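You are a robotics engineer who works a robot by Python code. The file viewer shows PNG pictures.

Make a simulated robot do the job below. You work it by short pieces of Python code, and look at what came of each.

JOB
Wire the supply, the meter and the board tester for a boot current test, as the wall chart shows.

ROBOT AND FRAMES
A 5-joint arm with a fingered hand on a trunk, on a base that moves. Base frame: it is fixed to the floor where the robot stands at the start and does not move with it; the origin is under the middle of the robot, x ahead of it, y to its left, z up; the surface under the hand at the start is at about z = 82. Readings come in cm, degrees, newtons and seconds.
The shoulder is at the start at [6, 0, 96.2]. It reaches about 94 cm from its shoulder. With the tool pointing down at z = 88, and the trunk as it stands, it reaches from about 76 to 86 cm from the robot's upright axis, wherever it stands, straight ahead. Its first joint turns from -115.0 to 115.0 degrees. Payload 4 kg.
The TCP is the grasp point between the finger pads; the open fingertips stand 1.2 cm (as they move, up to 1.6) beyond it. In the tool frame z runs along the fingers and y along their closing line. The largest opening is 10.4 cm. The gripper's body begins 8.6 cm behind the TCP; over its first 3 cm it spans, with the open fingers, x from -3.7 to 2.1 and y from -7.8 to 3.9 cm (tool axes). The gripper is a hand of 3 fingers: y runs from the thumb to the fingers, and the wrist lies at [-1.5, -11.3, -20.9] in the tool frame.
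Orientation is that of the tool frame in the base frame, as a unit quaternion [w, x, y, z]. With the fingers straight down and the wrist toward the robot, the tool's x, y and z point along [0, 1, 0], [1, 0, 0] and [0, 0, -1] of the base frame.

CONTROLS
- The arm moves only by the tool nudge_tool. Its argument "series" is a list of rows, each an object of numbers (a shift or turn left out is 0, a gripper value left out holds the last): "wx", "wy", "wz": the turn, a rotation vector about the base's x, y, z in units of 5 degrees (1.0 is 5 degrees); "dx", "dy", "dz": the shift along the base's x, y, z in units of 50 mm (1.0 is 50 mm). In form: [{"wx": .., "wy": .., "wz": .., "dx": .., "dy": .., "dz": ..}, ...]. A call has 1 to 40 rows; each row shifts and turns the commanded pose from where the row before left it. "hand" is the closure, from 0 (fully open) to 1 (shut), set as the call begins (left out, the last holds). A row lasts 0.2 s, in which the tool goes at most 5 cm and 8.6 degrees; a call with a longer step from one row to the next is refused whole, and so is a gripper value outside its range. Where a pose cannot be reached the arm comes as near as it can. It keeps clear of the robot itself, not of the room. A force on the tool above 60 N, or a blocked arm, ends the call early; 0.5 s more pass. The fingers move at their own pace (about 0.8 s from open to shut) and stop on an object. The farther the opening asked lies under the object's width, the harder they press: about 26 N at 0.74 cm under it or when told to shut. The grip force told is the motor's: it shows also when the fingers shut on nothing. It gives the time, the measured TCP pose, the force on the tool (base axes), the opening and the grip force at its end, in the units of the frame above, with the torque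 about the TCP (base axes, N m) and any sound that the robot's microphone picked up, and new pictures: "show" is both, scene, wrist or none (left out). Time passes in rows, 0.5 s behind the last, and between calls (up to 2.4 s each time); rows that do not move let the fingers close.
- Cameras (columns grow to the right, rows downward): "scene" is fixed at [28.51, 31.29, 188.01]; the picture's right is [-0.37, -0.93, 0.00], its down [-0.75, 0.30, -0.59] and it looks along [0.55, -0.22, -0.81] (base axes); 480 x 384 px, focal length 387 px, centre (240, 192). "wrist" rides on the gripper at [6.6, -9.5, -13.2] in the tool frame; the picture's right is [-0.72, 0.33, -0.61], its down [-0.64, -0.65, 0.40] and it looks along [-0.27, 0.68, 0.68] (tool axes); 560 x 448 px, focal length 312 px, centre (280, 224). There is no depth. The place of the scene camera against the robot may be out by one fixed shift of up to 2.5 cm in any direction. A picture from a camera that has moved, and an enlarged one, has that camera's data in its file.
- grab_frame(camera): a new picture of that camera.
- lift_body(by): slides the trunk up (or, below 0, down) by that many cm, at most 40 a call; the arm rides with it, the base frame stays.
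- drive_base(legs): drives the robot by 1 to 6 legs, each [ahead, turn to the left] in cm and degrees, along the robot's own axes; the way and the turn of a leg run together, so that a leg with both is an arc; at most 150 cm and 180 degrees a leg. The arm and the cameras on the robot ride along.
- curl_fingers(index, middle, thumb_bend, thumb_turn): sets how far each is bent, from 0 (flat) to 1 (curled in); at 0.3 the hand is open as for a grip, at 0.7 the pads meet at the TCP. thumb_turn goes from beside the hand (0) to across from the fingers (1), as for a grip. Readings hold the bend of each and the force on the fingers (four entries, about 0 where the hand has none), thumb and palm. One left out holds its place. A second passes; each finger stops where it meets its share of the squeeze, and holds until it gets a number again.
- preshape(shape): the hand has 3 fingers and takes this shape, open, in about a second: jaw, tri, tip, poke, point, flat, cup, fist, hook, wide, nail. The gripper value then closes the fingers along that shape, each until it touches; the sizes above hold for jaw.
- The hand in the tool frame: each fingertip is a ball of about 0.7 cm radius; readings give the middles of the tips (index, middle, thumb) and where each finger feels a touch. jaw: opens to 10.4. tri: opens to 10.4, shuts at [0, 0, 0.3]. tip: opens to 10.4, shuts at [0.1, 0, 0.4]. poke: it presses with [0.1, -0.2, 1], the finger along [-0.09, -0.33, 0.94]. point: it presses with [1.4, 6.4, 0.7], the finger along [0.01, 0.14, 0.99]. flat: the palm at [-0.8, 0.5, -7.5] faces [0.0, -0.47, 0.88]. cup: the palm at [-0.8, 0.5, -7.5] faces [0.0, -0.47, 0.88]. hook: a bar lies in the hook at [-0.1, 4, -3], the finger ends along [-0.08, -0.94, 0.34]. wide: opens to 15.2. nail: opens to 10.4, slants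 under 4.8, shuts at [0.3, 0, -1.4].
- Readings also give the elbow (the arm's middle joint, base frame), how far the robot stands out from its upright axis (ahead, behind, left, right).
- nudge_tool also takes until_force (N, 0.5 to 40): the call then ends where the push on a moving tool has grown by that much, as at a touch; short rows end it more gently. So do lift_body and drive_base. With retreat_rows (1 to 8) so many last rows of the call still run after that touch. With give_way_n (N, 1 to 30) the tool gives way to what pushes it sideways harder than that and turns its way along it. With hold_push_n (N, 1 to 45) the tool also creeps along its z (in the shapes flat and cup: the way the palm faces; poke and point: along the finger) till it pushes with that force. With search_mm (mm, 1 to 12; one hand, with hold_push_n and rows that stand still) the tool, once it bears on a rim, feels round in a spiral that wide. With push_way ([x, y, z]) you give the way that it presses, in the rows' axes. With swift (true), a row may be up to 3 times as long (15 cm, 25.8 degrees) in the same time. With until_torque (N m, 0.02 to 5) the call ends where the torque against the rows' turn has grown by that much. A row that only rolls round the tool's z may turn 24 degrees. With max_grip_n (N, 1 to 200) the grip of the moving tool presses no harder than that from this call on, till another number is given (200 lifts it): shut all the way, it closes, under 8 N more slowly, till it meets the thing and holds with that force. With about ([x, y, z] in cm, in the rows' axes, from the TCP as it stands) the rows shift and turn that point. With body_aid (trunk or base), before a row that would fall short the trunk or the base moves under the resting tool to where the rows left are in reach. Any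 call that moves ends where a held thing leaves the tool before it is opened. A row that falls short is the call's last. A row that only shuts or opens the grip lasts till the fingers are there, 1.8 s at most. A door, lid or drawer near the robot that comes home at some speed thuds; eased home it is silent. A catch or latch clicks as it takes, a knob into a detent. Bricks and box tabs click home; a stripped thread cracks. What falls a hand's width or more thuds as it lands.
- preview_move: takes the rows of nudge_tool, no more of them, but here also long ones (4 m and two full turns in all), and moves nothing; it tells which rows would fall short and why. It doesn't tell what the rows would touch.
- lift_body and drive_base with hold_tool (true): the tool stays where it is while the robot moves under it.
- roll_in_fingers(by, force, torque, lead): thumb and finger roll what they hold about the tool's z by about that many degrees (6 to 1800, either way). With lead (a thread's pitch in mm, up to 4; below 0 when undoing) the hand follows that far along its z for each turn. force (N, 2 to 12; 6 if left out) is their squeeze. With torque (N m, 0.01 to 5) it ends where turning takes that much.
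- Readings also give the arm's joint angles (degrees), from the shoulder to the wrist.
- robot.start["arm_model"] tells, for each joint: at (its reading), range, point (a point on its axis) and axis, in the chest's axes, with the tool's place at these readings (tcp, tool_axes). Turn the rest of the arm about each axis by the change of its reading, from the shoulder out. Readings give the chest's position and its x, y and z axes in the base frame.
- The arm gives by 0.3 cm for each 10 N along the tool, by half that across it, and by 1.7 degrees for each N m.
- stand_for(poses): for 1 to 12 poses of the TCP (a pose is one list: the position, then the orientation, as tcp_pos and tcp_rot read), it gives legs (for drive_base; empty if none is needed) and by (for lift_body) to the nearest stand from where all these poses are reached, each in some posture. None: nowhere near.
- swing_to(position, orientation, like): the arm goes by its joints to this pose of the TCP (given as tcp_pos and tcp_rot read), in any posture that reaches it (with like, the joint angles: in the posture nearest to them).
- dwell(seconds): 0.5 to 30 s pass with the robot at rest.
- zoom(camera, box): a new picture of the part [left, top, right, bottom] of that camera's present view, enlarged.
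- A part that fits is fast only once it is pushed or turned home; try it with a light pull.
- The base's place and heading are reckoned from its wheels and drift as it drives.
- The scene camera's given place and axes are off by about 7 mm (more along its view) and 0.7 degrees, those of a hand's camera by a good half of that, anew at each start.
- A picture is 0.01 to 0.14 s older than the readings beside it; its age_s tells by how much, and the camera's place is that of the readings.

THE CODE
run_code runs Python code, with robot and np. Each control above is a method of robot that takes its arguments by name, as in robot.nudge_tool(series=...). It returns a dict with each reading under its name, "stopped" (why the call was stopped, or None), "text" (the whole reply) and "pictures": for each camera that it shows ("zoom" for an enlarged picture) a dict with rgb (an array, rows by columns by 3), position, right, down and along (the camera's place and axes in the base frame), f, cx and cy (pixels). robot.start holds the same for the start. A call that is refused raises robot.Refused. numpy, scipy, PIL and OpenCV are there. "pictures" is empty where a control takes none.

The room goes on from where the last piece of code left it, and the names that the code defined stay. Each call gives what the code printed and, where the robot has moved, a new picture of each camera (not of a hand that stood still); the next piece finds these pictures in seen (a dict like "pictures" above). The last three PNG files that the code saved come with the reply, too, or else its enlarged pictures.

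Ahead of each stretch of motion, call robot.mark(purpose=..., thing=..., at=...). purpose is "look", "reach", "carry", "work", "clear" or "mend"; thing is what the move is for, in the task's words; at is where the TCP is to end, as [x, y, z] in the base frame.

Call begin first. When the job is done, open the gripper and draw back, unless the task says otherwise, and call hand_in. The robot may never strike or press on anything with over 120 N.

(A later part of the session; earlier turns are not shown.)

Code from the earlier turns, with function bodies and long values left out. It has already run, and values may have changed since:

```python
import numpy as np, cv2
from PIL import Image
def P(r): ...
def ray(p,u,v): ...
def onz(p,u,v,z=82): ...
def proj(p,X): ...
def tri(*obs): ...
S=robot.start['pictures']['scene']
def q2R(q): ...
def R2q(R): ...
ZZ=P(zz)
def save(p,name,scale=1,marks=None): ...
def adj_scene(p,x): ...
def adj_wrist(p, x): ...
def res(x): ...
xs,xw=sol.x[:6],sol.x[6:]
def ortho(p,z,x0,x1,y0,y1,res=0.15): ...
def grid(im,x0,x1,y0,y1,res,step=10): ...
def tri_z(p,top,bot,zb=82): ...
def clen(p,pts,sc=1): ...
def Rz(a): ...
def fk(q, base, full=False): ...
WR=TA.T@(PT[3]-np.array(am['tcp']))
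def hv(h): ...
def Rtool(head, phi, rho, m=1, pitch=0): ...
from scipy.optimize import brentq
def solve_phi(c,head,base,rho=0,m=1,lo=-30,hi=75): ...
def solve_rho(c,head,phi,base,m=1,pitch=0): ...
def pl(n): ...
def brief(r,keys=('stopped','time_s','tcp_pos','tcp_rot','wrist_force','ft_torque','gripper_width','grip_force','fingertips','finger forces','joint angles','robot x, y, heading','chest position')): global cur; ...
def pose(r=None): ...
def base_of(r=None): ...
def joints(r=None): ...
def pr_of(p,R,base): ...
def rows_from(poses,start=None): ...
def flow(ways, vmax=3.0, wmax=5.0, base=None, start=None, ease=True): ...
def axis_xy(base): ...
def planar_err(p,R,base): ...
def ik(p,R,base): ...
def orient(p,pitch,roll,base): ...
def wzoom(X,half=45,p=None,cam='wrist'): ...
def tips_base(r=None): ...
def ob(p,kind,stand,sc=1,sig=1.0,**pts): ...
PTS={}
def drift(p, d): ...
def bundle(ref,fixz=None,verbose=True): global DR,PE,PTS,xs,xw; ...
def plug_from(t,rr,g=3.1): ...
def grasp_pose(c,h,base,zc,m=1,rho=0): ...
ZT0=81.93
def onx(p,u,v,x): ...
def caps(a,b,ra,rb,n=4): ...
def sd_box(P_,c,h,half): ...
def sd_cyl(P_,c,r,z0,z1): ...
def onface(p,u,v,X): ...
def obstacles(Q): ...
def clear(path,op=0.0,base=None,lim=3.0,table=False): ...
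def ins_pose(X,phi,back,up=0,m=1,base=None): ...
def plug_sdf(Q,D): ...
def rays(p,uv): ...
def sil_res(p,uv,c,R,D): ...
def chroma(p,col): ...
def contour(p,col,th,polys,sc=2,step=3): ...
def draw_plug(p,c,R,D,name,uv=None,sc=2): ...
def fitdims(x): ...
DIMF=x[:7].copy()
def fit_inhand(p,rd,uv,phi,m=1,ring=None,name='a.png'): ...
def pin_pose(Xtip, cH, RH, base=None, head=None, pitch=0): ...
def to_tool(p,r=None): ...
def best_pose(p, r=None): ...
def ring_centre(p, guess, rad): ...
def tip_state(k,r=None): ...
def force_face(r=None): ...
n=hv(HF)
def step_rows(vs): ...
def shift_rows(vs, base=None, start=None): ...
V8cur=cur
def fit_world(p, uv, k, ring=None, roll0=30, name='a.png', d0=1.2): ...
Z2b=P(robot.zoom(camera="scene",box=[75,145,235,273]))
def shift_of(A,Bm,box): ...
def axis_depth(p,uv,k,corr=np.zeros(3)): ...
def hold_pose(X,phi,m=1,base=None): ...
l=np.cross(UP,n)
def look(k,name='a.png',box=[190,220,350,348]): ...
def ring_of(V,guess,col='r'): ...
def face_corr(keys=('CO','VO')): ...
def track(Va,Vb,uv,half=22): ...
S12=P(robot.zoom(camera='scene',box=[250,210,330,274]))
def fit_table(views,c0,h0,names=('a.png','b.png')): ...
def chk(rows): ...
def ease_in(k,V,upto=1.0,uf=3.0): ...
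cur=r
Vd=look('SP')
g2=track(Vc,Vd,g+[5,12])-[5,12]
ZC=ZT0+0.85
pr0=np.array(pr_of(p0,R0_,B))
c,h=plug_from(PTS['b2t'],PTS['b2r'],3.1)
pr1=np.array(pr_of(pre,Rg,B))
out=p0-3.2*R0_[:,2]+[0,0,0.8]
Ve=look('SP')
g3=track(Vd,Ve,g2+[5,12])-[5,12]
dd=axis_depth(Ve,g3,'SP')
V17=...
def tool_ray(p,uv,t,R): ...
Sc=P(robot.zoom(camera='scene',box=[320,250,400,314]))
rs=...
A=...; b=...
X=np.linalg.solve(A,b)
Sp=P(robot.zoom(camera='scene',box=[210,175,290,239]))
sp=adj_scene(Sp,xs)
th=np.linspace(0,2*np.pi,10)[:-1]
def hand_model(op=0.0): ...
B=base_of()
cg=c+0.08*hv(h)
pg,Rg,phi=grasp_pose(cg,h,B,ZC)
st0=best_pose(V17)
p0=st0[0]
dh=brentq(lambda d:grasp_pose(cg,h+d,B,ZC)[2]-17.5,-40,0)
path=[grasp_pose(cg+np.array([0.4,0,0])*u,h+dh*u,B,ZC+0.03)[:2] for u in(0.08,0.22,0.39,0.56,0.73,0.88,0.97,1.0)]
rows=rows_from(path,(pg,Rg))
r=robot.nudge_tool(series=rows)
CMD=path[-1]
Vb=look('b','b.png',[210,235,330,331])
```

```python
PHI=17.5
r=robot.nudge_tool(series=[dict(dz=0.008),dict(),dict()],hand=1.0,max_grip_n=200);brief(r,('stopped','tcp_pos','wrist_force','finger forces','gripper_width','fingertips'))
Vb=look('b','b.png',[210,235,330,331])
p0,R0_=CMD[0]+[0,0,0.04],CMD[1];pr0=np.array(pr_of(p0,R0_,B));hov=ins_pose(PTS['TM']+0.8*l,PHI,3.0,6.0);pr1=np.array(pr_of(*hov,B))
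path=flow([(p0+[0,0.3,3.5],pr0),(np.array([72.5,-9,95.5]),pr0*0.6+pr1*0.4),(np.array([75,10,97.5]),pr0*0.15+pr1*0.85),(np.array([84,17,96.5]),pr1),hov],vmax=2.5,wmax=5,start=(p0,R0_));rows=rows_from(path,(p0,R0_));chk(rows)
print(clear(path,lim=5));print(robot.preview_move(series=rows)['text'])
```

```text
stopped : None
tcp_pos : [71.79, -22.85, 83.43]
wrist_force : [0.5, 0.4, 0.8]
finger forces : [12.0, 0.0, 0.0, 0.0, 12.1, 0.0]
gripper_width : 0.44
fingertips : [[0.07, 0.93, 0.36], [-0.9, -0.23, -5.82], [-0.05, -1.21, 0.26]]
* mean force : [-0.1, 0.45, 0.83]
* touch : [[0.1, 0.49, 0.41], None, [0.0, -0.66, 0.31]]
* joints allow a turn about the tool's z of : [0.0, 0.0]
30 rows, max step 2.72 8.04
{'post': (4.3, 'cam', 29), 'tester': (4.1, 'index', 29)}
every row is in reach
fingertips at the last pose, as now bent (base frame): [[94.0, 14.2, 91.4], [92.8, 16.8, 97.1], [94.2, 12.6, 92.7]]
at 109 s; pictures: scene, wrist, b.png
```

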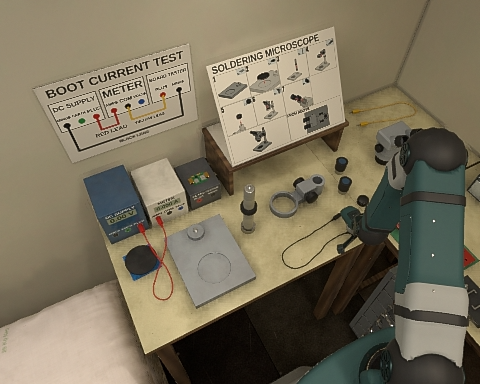

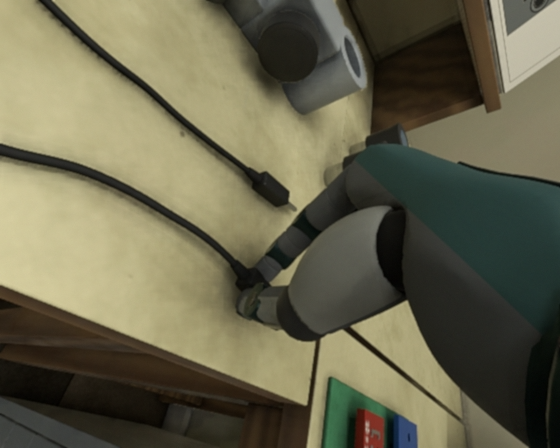

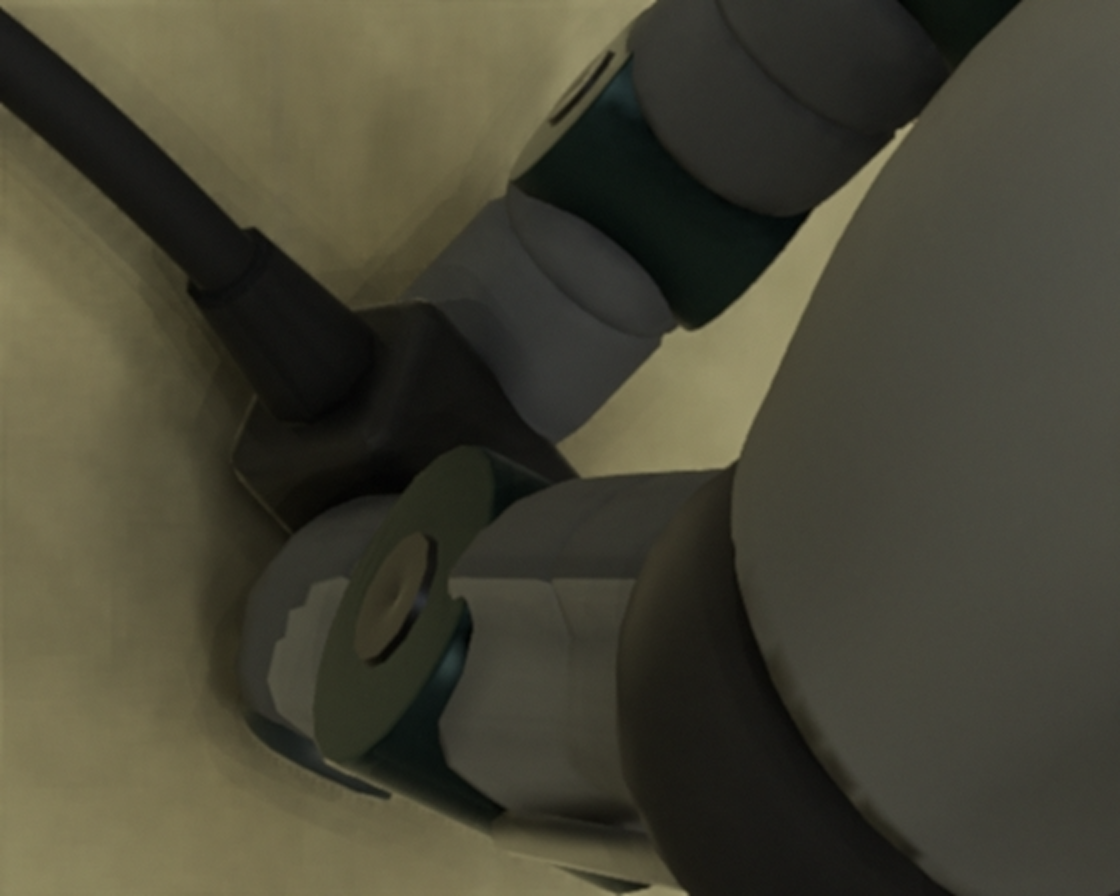

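```python
robot.mark(purpose='carry',thing='black lead, first plug to tester MINUS',at=[float(x) for x in ins_pose(PTS['TM'],PHI,0)[0]])
r=robot.nudge_tool(series=rows);brief(r);print(hov[0])
def gam(p,name,sc=2,g=0.55):
    im=(255*(p['rgb']/255.)**g).astype(np.uint8);Image.fromarray(cv2.resize(im,None,fx=sc,fy=sc,interpolation=cv2.INTER_CUBIC)).save(name)
V18=P(robot.zoom(camera='wrist',box=[210,235,330,331]));gam(V18,'a.png');V18cur=cur;Vf=P(robot.grab_frame(camera='wrist'))
V18b=wzoom(PTS['TM']+[0,2,0],70,adj_wrist(Vf,xw));save(adj_wrist(V18b,xw),'b.png',2,[PTS[k] for k in('TP','TM')])
```

```text
stopped : None
time_s : 115.5
tcp_pos : [93.97, 13.63, 92.27]
tcp_rot : [0.158, -0.092, 0.936, -0.3]
wrist_force : [-1.1, -0.5, -0.4]
ft_torque : [-0.03, 0.01, 0.0]
gripper_width : 0.6
grip_force : 12.1
fingertips : [[0.07, 0.93, 0.36], [-0.93, -0.15, -5.93], [0.11, -1.22, 0.24]]
finger forces : [11.5, 0.0, 0.0, 0.0, 11.4, 0.0]
joint angles : [-8.6, 61.4, 0.0, 69.1, 0.0, 35.5, -92.3]
robot x, y, heading : [23.91, 0.98, 4.9]
chest position : [23.76, 1.09, 122.56]
* touch : [[0.11, 0.55, 0.4], None, [0.19, -0.71, 0.36]]
* joints allow a turn about the tool's z of : [10.0, 0.0]
[94.03 13.63 92.36]
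at 116 s; pictures: scene, wrist, a.png, b.png
```

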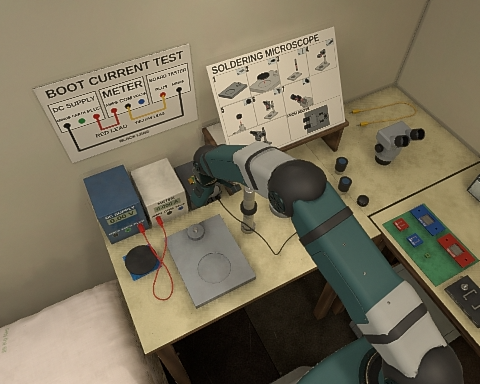

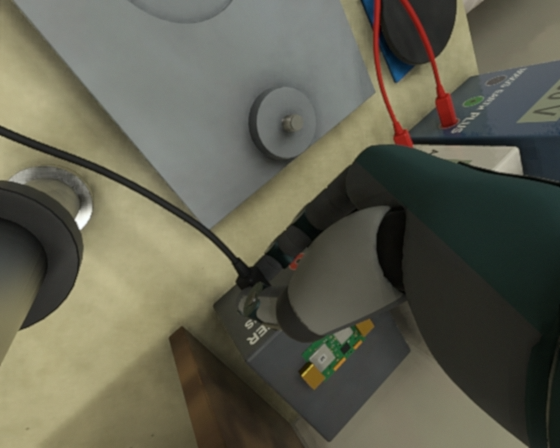

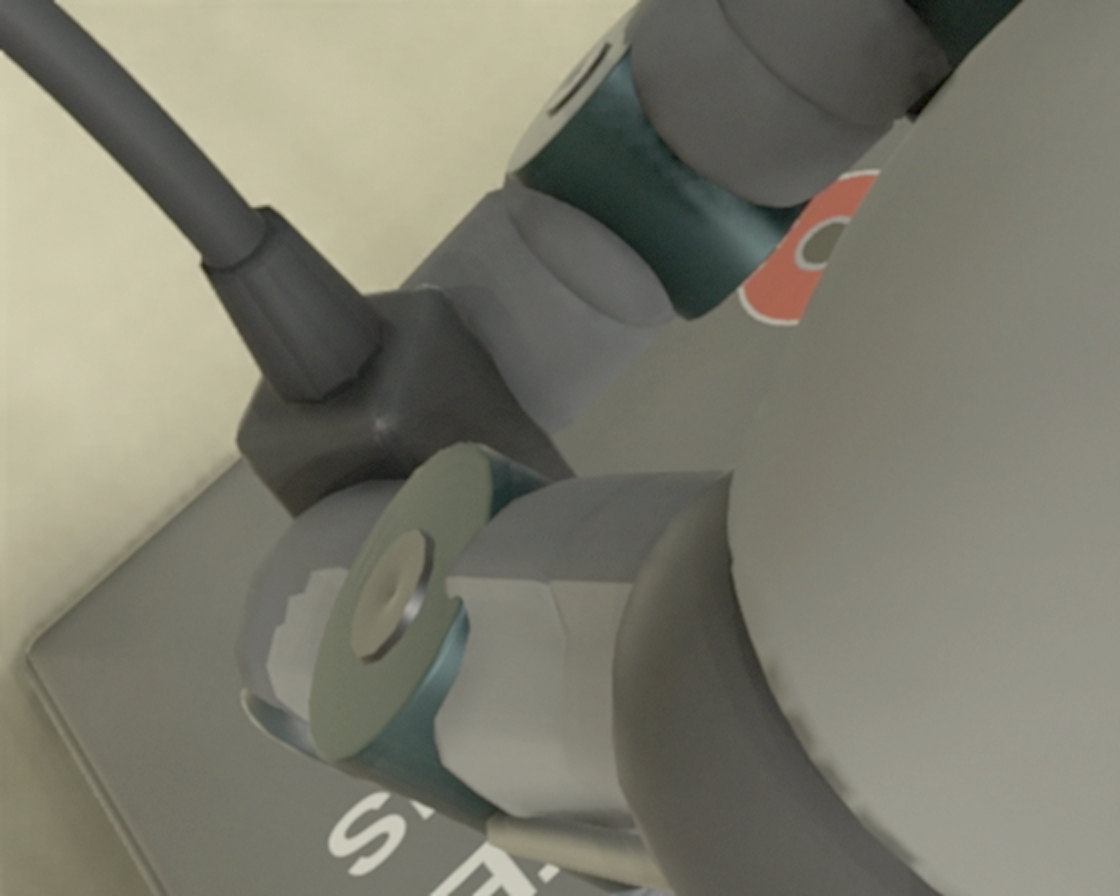

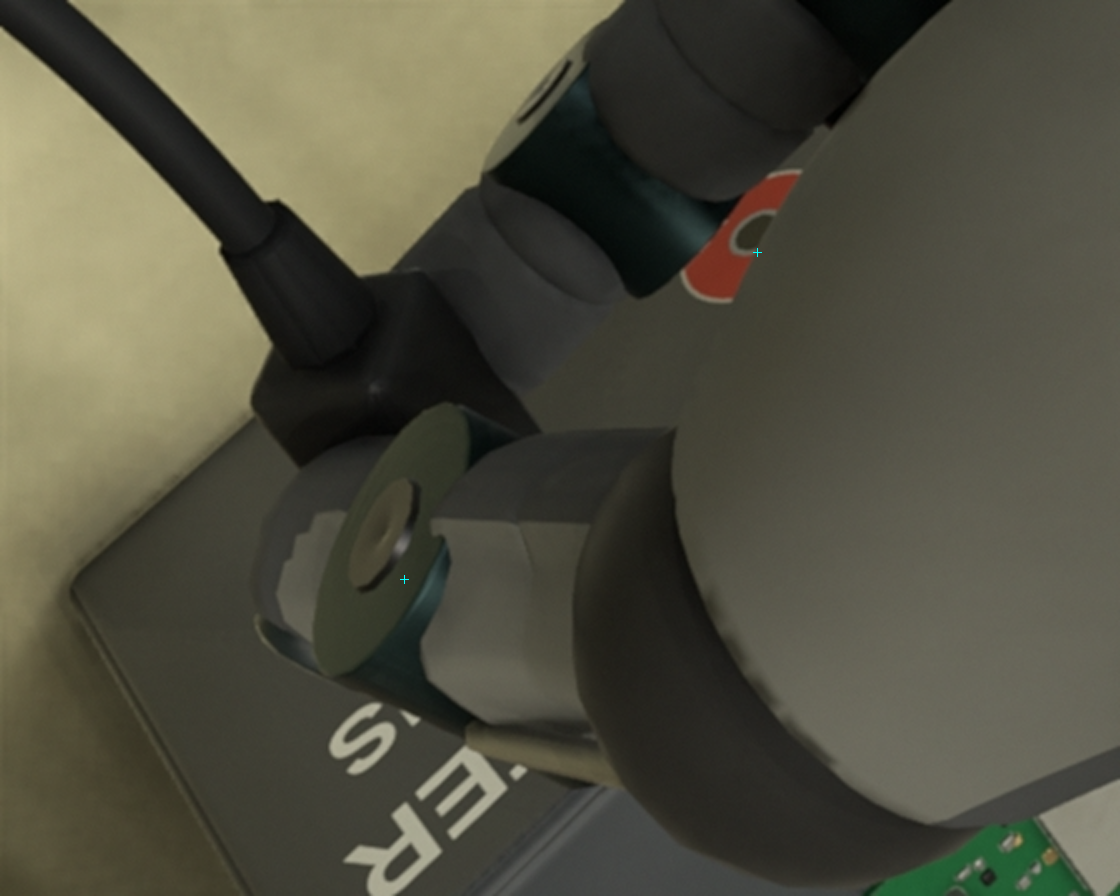

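```python
ob(V18,'w',1,2,1.5,TP=(826,243))
Vk=wzoom((PTS['SM']+PTS['EA'])/2,48,adj_wrist(Vf,xw));w_=adj_wrist(Vk,xw)
for k in('SM','EA'):
    g=proj(w_,PTS[k]);c=ring_centre(Vk,g,0.22*Vk['f']/np.linalg.norm(PTS[k]-w_['position']));print(k,g,c)
save(w_,'b.png',2,[PTS['SM'],PTS['EA']])
s_=bundle(1,fixz=ZT0+0.58,verbose=False);print({k:PTS[k] for k in('CO','SM','TP','TM')},PE['TM'])
uv=np.array([(205,267),(221,297),(241,333),(261,370),(254,394),(244,420),(238,440),(246,457),(266,481),(289,509),(272,211),(299,235),(329,264),(357,292),(375,293),(400,290),(425,288),(439,293),(454,314),(469,335),(554,446),(571,471)])/2
cH,RH=fit_inhand(V18,V18cur,uv,PHI,ring=np.array([237,237])/2,name='a.png')
print(best_pose(V18)[0],pose()[0])
rows,end=ease_in('TM',V18)
print(clear([pin_pose(PTS['TM']+d*n,cH,RH) for d in(1.9,)],0.6))
```

```text
SM [345.43 171.07] [340.15 175.83]
EA [213.18 293.51] [213.99 292.77]
scene [ 0.07  1.34 -0.78 -0.02  0.3  -0.31] wrist [ 0.44  0.07  0.18 -0.09  0.13  0.13] +- [0.09 0.09 0.12 0.15 0.15 0.12] drift {0: array([0.64, 0.09, 0.03])} rms 0.34 max 1.5
{'CO': array([97.57, 27.86, 85.99]), 'SM': array([95.95, 44.92, 85.99]), 'TP': array([98.48, 17.7 , 86.  ]), 'TM': array([98.96, 12.95, 85.99])} [0.13 0.08 0.14]
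centre [-0.08 -0.07  0.91] roll,pitch,yaw [-3.89  3.72  0.61] +- [0.04 0.07 0.1  3.92 1.42 1.27] axis [-0.93  0.01  0.36] tip [-2.87 -0.05  1.99] rms 0.42
[93.94 13.67 92.23] [93.97 13.63 92.27]
26 rows, max step 0.63 0.65
{'post': (0.7, 'cam', 25), 'meter': (1.9, 'palm', 26), 'tester': (0.5, 'thumb', 26), 'plate': (2.0, 'index', 10)}
{'post': (0.8, 'cam', 0), 'meter': (1.9, 'palm', 0), 'tester': (0.5, 'thumb', 0)}
at 116 s; pictures: b.png, a.png
```

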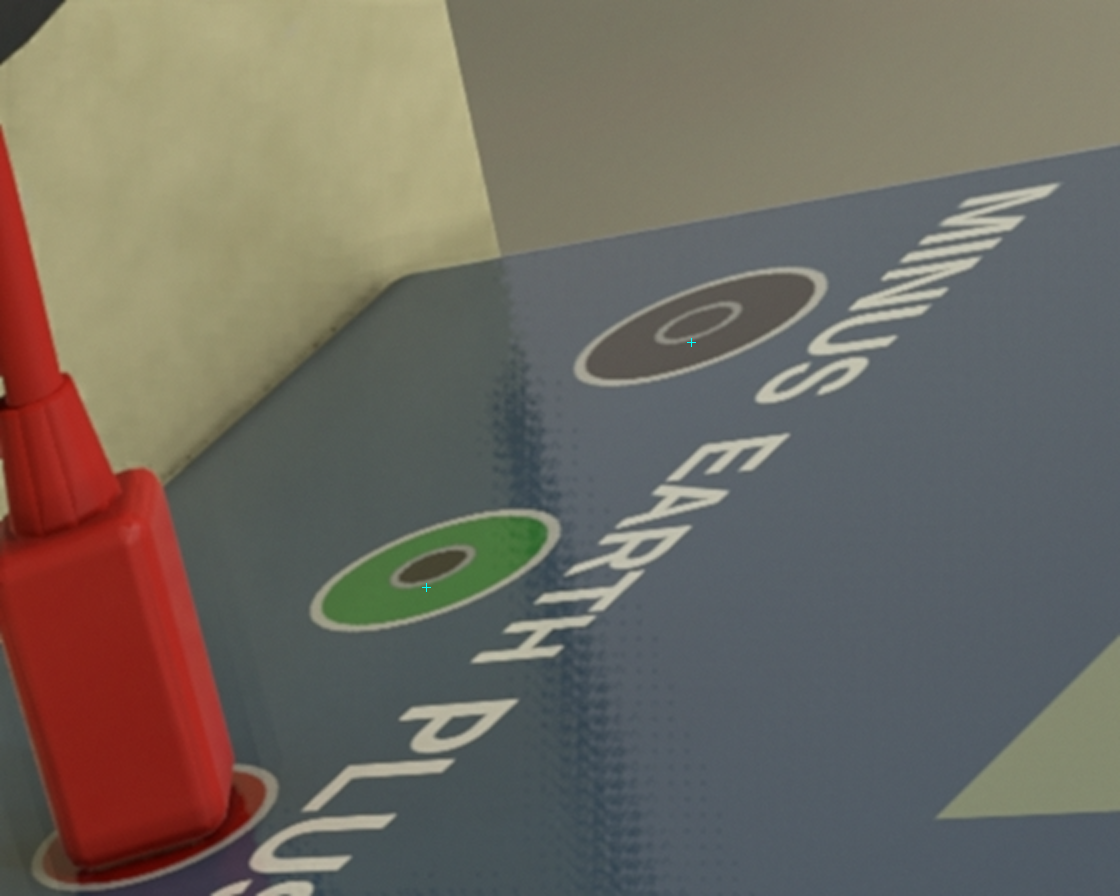

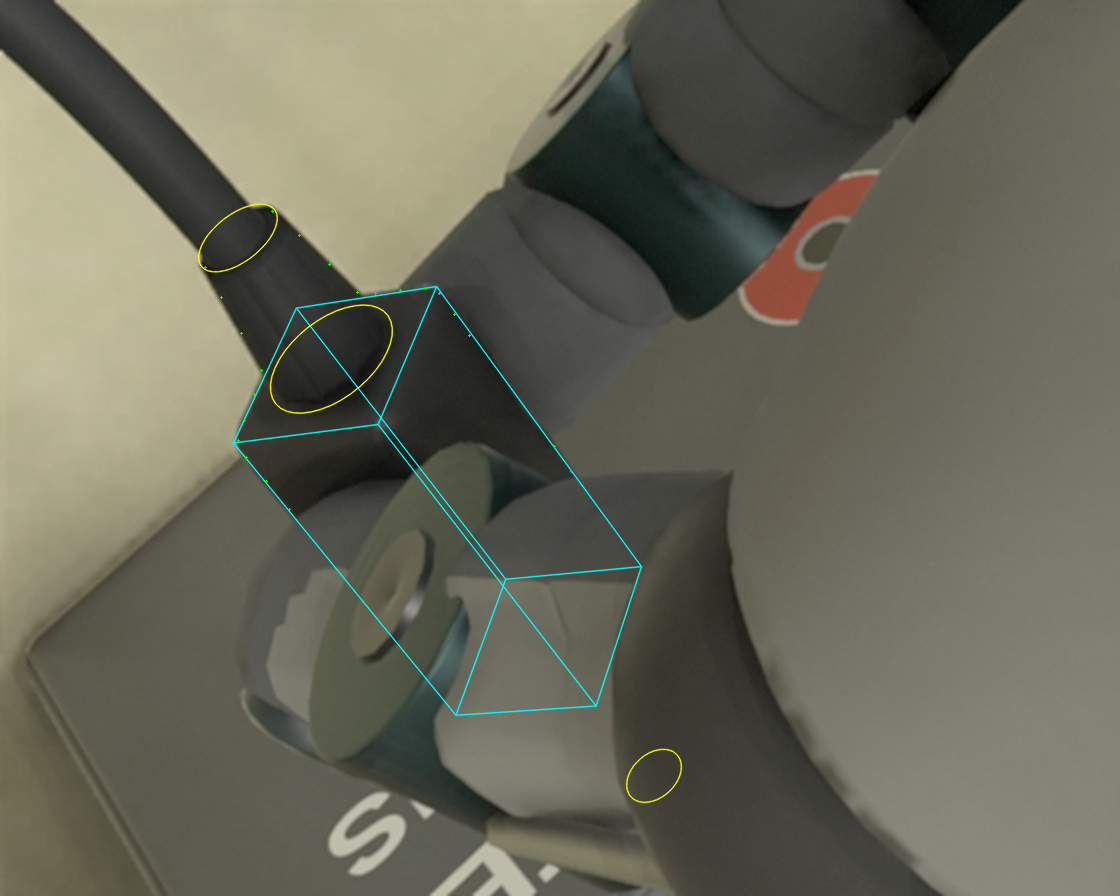

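```python
ob(Vk,'w',1,2,2.0,SM=(699,323),EA=(432,567))
s_=bundle(1,fixz=ZT0+0.58,verbose=False);print({k:PTS[k] for k in('CO','SM','TP','TM')},PE['TM'])
cH,RH=fit_inhand(V18,V18cur,uv,PHI,ring=np.array([237,237])/2,name=None)
rows,end=ease_in('TM',V18,upto=1.3)
robot.mark(purpose='work',thing='black lead, first plug into tester MINUS',at=[float(x) for x in end])
r=robot.nudge_tool(series=rows,until_force=5);brief(r);print(tip_state('TM'),force_face())
def track(Va,Vb,uv,half=22):
    u,v=np.round(uv).astype(int);f=lambda V:np.log(V['rgb'].astype(np.float32)[...,1]+8)
    a,b=f(Va),f(Vb);T=a[v-half:v+half,u-half:u+half];m=cv2.matchTemplate(b,T,cv2.TM_CCOEFF_NORMED)
    mk=np.full_like(m,-1);mk[max(0,v-half-45):v-half+45,max(0,u-half-45):u-half+45]=0;j,i=np.unravel_index((m+2*mk).argmax(),m.shape)
    return np.array(uv)+[i+half-u,j+half-v]
V19=P(robot.zoom(camera='wrist',box=[210,235,330,331]));draw_plug(to_tool(V19),cH,RH,DIMF,'a.png')
g=track(V18,V19,np.array([237,237])/2+[5,8],30)-[5,8];print(g*2,axis_depth(V19,g,'TM'))
```

```text
scene [ 0.1   1.33 -0.77 -0.01  0.32 -0.31] wrist [ 0.44  0.07  0.18 -0.1   0.11  0.12] +- [0.08 0.08 0.11 0.15 0.12 0.12] drift {0: array([0.64, 0.1 , 0.02])} rms 0.33 max 1.5
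{'CO': array([97.57, 27.86, 85.99]), 'SM': array([95.95, 44.92, 86.  ]), 'TP': array([98.47, 17.7 , 86.  ]), 'TM': array([98.95, 12.95, 86.  ])} [0.13 0.08 0.14]
centre [-0.08 -0.07  0.9 ] roll,pitch,yaw [-3.85  3.61  0.5 ] +- [0.04 0.05 0.06 3.93 1.42 1.28] axis [-0.93  0.01  0.36] tip [-2.88 -0.05  1.98] rms 0.42
28 rows, max step 0.63 0.63
{'post': (0.7, 'cam', 26), 'meter': (1.9, 'palm', 28), 'tester': (0.4, 'thumb', 28), 'plate': (2.0, 'index', 10)}
stopped : None
time_s : 121.7
tcp_pos : [96.49, 13.28, 86.58]
tcp_rot : [0.186, -0.096, 0.931, -0.3]
wrist_force : [-5.4, 0.7, -0.5]
ft_torque : [-0.04, 0.03, -0.01]
gripper_width : 0.5
grip_force : 26.1
fingertips : [[0.07, 0.93, 0.36], [-0.91, -0.23, -5.83], [0.03, -1.13, 0.38]]
finger forces : [25.5, 0.0, 0.1, 0.1, 24.5, 0.0]
joint angles : [-7.8, 70.6, 0.0, 61.3, 0.0, 31.3, -94.6]
robot x, y, heading : [23.9, 0.98, 4.9]
chest position : [23.69, 1.1, 122.56]
* touch : [[0.16, 0.5, 0.42], None, [0.19, -0.77, 0.35]]
* joints allow a turn about the tool's z of : [20.0, 0.0]
tip depth 0.97 left 0.00 up -0.04 | yaw -0.4 pitch -0.3 [-5.31  1.21 -0.5 ]
[229. 227.] (np.float64(1.01), array([ 0.  , -0.03, -0.  ]))
at 122 s; pictures: scene, wrist, a.png
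```

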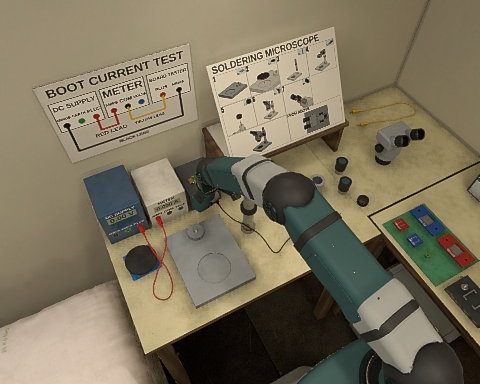

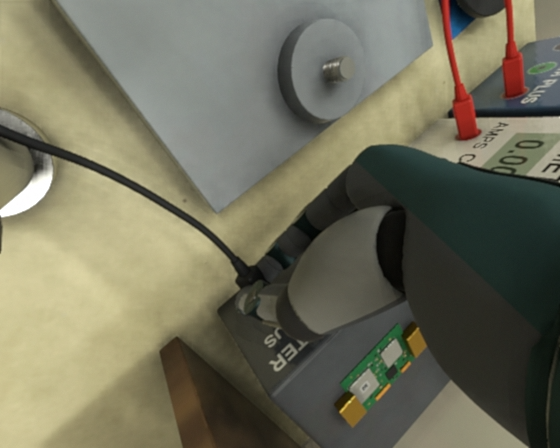

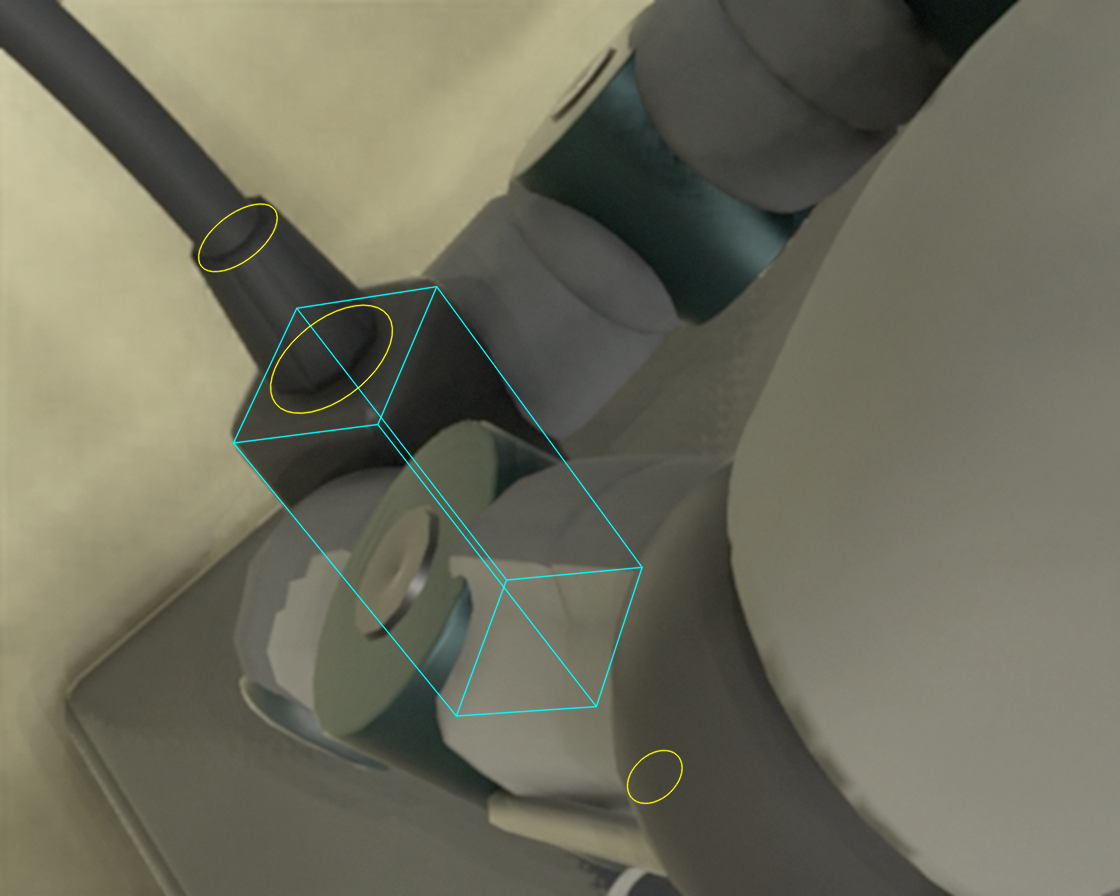

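```python
r=robot.nudge_tool(series=[dict()]*8,hold_push_n=20,push_way=[float(x) for x in n]);brief(r,('stopped','tcp_pos','wrist_force','ft_torque','finger forces','grip_force','fingertips'));print(force_face(),tip_state('TM'))
V20=P(robot.zoom(camera='wrist',box=[210,235,330,331]));draw_plug(to_tool(V20),cH,RH,DIMF,'a.png')
g2=track(V19,V20,g+[5,8],30)-[5,8];print(g2*2,axis_depth(V20,g2,'TM'))
```

```text
stopped : None
tcp_pos : [97.43, 13.41, 86.62]
wrist_force : [-17.3, 1.2, 1.8]
ft_torque : [-0.04, 0.08, -0.01]
finger forces : [27.6, 0.1, 0.0, 0.0, 26.7, 0.0]
grip_force : 25.9
fingertips : [[0.07, 0.93, 0.36], [-0.91, -0.23, -5.83], [0.31, -1.09, 0.36]]
* mean force : [-12.34, 0.77, 0.91]
* touch : [[0.07, 0.52, 0.42], None, [0.35, -0.68, 0.36]]
* joints allow a turn about the tool's z of : [20.0, 0.0]
* heard : snap
[-12.21   1.93   0.91] tip depth 1.91 left 0.04 up -0.02 | yaw -0.4 pitch -0.7
[203. 197.] (np.float64(1.56), array([ 0.01, -0.12, -0.01]))
at 124 s; pictures: scene, wrist, a.png
```

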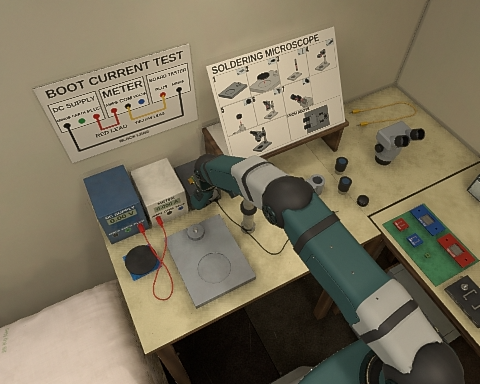

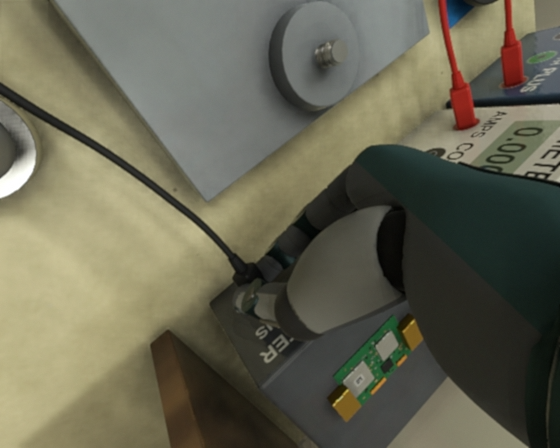

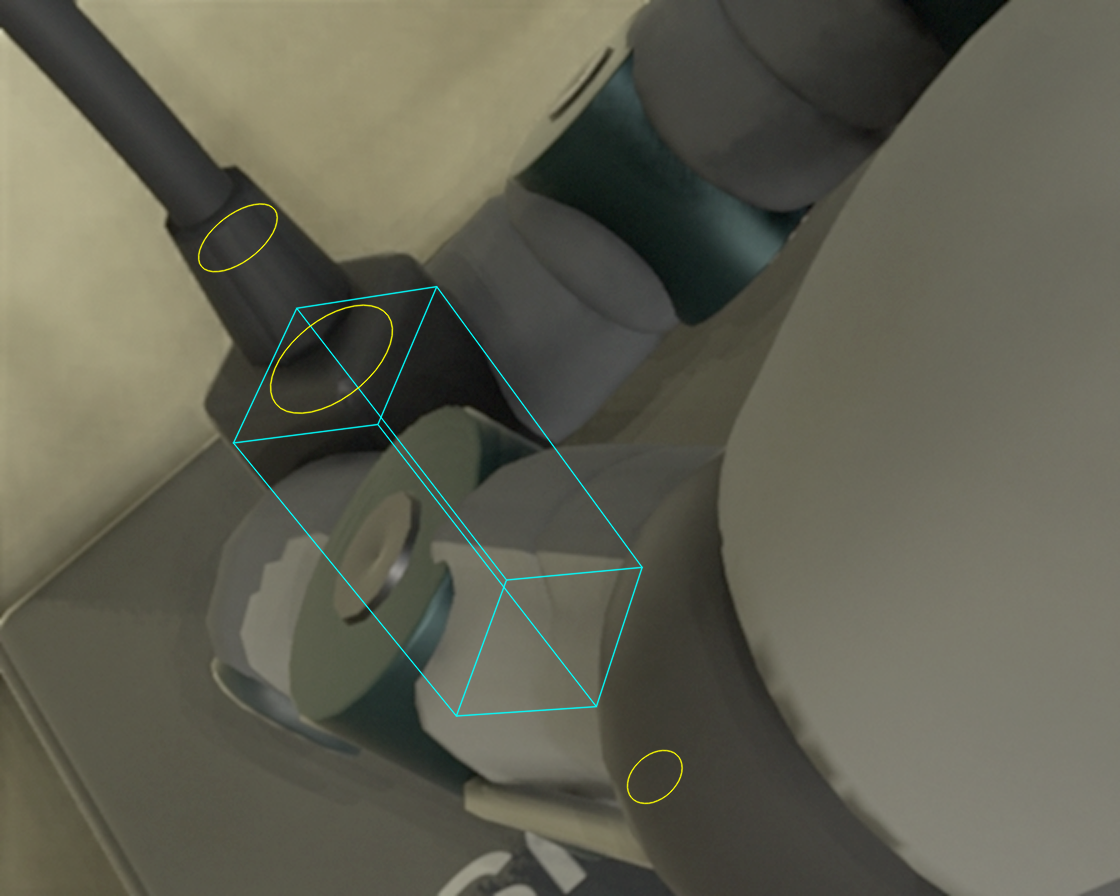

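```python
r=robot.nudge_tool(series=step_rows([-0.29*n]*4)+[dict()]*2);brief(r,('stopped','tcp_pos'));print(force_face())
Ve=P(robot.zoom(camera='wrist',box=[210,235,330,331]));g3=track(V20,Ve,g2+[5,8],30)-[5,8];dd=axis_depth(Ve,g3,'TM');print(dd)
B=base_of();p0,R0_=pose();pr0=np.array(pr_of(p0,R0_,B))
c,h=plug_from(PTS['b1t'],PTS['b1r'],3.1);pg,Rg,phi=grasp_pose(c+[0,5,0],h-3,B,ZC);pr1=np.array(pr_of(pg,Rg,B))
out=p0-3.2*R0_[:,2]+[0,0,1.0]
path=[(p0,R0_)]*2+flow([(out,pr0),(np.array([92,16.5,95.5]),pr0),(np.array([83,17,97.5]),pr0),(np.array([75,9,97.]),pr0*0.7+pr1*0.3),(np.array([75,-6,94.]),pr0*0.2+pr1*0.8)],vmax=2.6)
rows=rows_from(path,(p0-0.06*n,R0_));chk(rows);print(clear(path,0.5,lim=4),clear(path[4:],0.5,lim=4))
if dd[0]>1.45:
    robot.mark(purpose='reach',thing='black lead, second plug',at=[float(x) for x in pg])
    r=robot.nudge_tool(series=rows,hand=0.795);brief(r)
    save(P(robot.zoom(camera='scene',box=[170,165,350,309])),'b.png',2)
```

```text
stopped : None
tcp_pos : [97.01, 13.19, 86.57]
* mean force : [3.79, 1.58, -0.85]
* touch : [[0.12, 0.55, 0.37], None, [0.1, -0.59, 0.33]]
* joints allow a turn about the tool's z of : [20.0, 0.0]
[ 3.92  1.21 -0.85]
(np.float64(1.53), array([ 0.02, -0.23, -0.01]))
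25 rows, max step 3.02 7.58
{'post': (0.7, 'cam', 1), 'meter': (2.3, 'palm', 0), 'tester': (0.9, 'thumb', 1), 'plate': (3.4, 'index', 1), 'stand': (3.7, 'thumb', 0)} {'post': (2.8, 'cam', 0), 'meter': (3.2, 'middle', 0), 'tester': (2.1, 'thumb', 0)}
stopped : None
time_s : 131.7
tcp_pos : [74.93, -5.88, 94.06]
tcp_rot : [0.178, 0.46, 0.85, -0.187]
wrist_force : [-0.9, 0.4, 0.9]
ft_torque : [-0.01, 0.0, 0.0]
gripper_width : 2.36
grip_force : 0.2
fingertips : [[0.0, 1.81, 0.47], [-0.86, -0.43, -4.84], [-0.06, -1.91, 0.27]]
finger forces : [0.1, 0.1, 0.1, 0.1, 0.1, 0.0]
joint angles : [12.5, 34.8, 0.0, 132.5, 0.0, -25.6, -49.9]
robot x, y, heading : [23.9, 0.98, 4.9]
chest position : [23.75, 0.97, 122.67]
* joints allow a turn about the tool's z of : [0.0, 0.0]
at 132 s; pictures: scene, wrist, b.png
```

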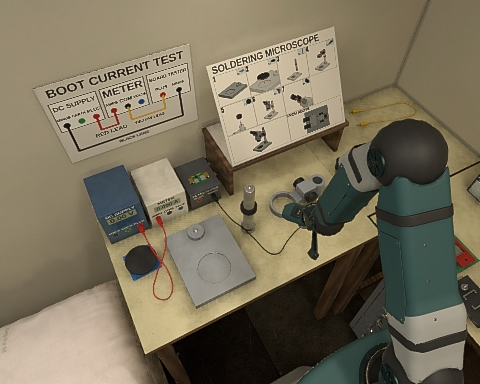

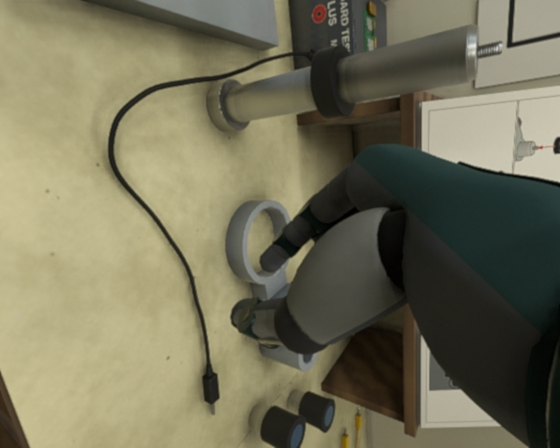

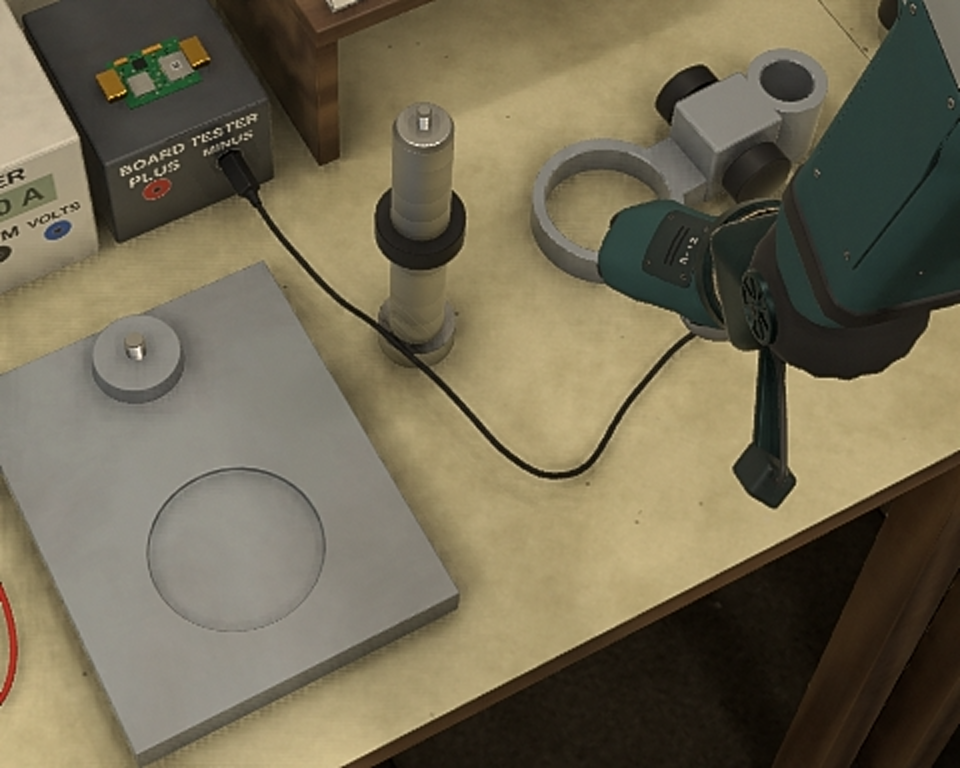

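```python
V21=P(robot.zoom(camera='wrist',box=[160,350,260,430]));w_=adj_wrist(V21,xw);sc=5.6
T=onz(w_,(213.3-160)*sc,(412.5-350)*sc,82.51);Rr=onz(w_,(208.7-160)*sc,(365-350)*sc,82.51);c0,h0=plug_from(T,Rr,2.8);print(T,Rr,c0,h0)
def chroma(p,col):
    im=p['rgb'].astype(float)+2
    if col=='r': return (im[...,0]-im[...,1])/(im[...,0]+im[...,1])
    if col=='k': return 1-im[...,1]/np.percentile(im[...,1],80)
    return (im[...,1]-im[...,2])/(im[...,1]+im[...,2])
uv=contour(V21,'k',0.6,[(420,190,720,570)])
cP,hP=fit_table([(w_,uv,0.03)],c0,h0)
Sp2=P(robot.zoom(camera='scene',box=[210,175,290,239]));print('post moved px',shift_of(Sp,Sp2,(190,40,290,150)))
pg,Rg,phi=grasp_pose(cP-0.35*hv(hP),hP,B,ZC);print(pg,phi)
for ph in(30,33,36,40): print(ph,ik(*ins_pose(PTS['SM'],ph,-1.0),B))
```

```text
[ 79.83 -22.88  82.51] [ 79.88 -17.81  82.51] [ 79.86 -20.16  82.51] -90.58295809732797
[ 79.45 -19.7   82.97 -90.07] rms 1.54
post moved px [-0.41 -0.05]
[ 79.51 -19.2   83.26] 17.99973807690334
30 (array([-30.77,  95.82,  12.32,  41.9 , -75.9 ]), 0.481)
33 (array([-30.81,  95.95,  12.32,  41.35, -77.07]), 0.028)
36 (array([-30.85,  87.13,  30.78,  29.12, -78.51]), 0.015)
40 (array([-30.9 ,  83.13,  40.44,  19.89, -80.46]), 0.017)
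at 132 s; pictures: a.png
```

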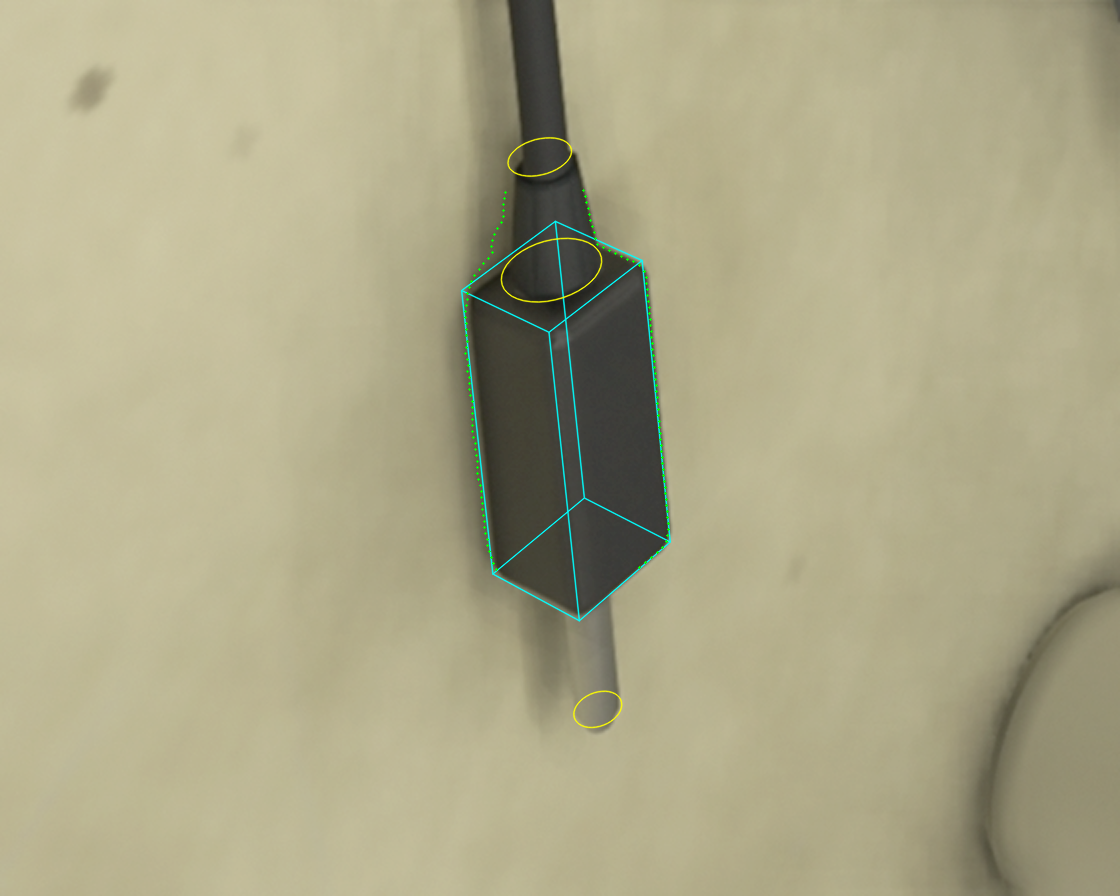

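```python
T=onz(w_,597/2,711/2,82.51);Rr=onz(w_,546/2,166/2,82.51);cP,hP=plug_from(T,Rr,2.8);print(cP,hP,np.linalg.norm(T-Rr))
s=adj_scene(S,xs);vb=adj_wrist(Vb,xw)
vfull=dict(vb);vfull.update(f=312.3,cx=280.,cy=224.)
def sp_(u,v): return (s,170+u/5.333,165+v/5.333)
print('knob face',tri(sp_(759,176),(vfull,288,51)),'small ring top',tri(sp_(787,79),(vfull,351,56)))
wf=adj_wrist(seen['wrist'],xw);print('big ring top',tri(sp_(603,196),(wf,268,240)))
for z in(86.5,87.5): print([onz(*sp_(u,v),z) for u,v in[(712,152),(780,118),(742,73),(675,108)]])
```

```text
[ 79.85 -20.2   82.51] -90.7938638066458 5.189072717432249
knob face (array([ 86.6 , -16.72,  84.54]), array([0.01, 0.01])) small ring top (array([ 90.95, -20.52,  87.09]), array([0.08, 0.08]))
big ring top (array([89.76, -7.85, 82.98]), array([0.03, 0.03]))
[array([ 88.13, -14.02,  86.5 ]), array([ 88.84, -19.05,  86.5 ]), array([ 92.79, -18.56,  86.5 ]), array([ 91.93, -13.47,  86.5 ])]
[array([ 87.54, -13.55,  87.5 ]), array([ 88.24, -18.54,  87.5 ]), array([ 92.15, -18.05,  87.5 ]), array([ 91.3 , -13.02,  87.5 ])]
at 132 s; pictures: none, as the robot has not moved
```

```python
B=base_of();cg=cP-0.3*hv(hP);pg,Rg,phi=grasp_pose(cg,hP,B,ZC+0.04);st0=best_pose(V21)
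path=flow([(pg+[-0.3,0.8,4.0],Rg)],vmax=2.4,start=st0)+[(pg+[dx,dy,dz],Rg) for dx,dy,dz in[(-0.1,0.3,2.8),(0,0.1,1.8),(0,0,1.0),(0,0,0.5),(0,0,0.2),(0,0,0.05),(0,0,0)]]
rows=rows_from(path,st0);chk(rows);print(clear(path,0.6))
robot.mark(purpose='reach',thing='black lead, second plug',at=[float(x) for x in pg])
r=robot.nudge_tool(series=rows);brief(r,('stopped','tcp_pos','wrist_force','finger forces'));print(pg)
Va=P(robot.zoom(camera='wrist',box=[190,220,350,348]));draw_plug(adj_wrist(Va,xw),cP,Rz(hP),DIMF,'a.png')
mv=np.array([-1.5,1.0,0]);dh=brentq(lambda d:grasp_pose(cg+mv,hP+d,B,ZC)[2]-42,0,35);print(dh)
path=[grasp_pose(cg+mv*u,hP+dh*u,B,ZC+0.04)[:2] for u in(0.08,0.22,0.39,0.56,0.73,0.88,0.97,1.0)];rows=rows_from(path,(pg,Rg));chk(rows);print(clear(path))
```

```text
16 rows, max step 2.09 4.8
{'ring': (0.5, 'index', 15)}
stopped : None
tcp_pos : [80.09, -19.78, 83.39]
wrist_force : [-0.8, -0.8, 0.3]
finger forces : [0.1, 0.0, 0.0, 0.0, 0.0, 0.0]
* joints allow a turn about the tool's z of : [0.0, 0.0]
[ 79.92 -19.75  83.3 ]
Traceback (most recent call last):
  File "code71", line 8, in <module>
    mv=np.array([-1.5,1.0,0]);dh=brentq(lambda d:grasp_pose(cg+mv,hP+d,B,ZC)[2]-42,0,35);print(dh)
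                                 ~~~~~~^^^^^^^^^^^^^^^^^^^^^^^^^^^^^^^^^^^^^^^^^^^^^^^^^
ValueError: The function value at x=35.0 is NaN; solver cannot continue.
at 135 s; pictures: scene, wrist, a.png
```

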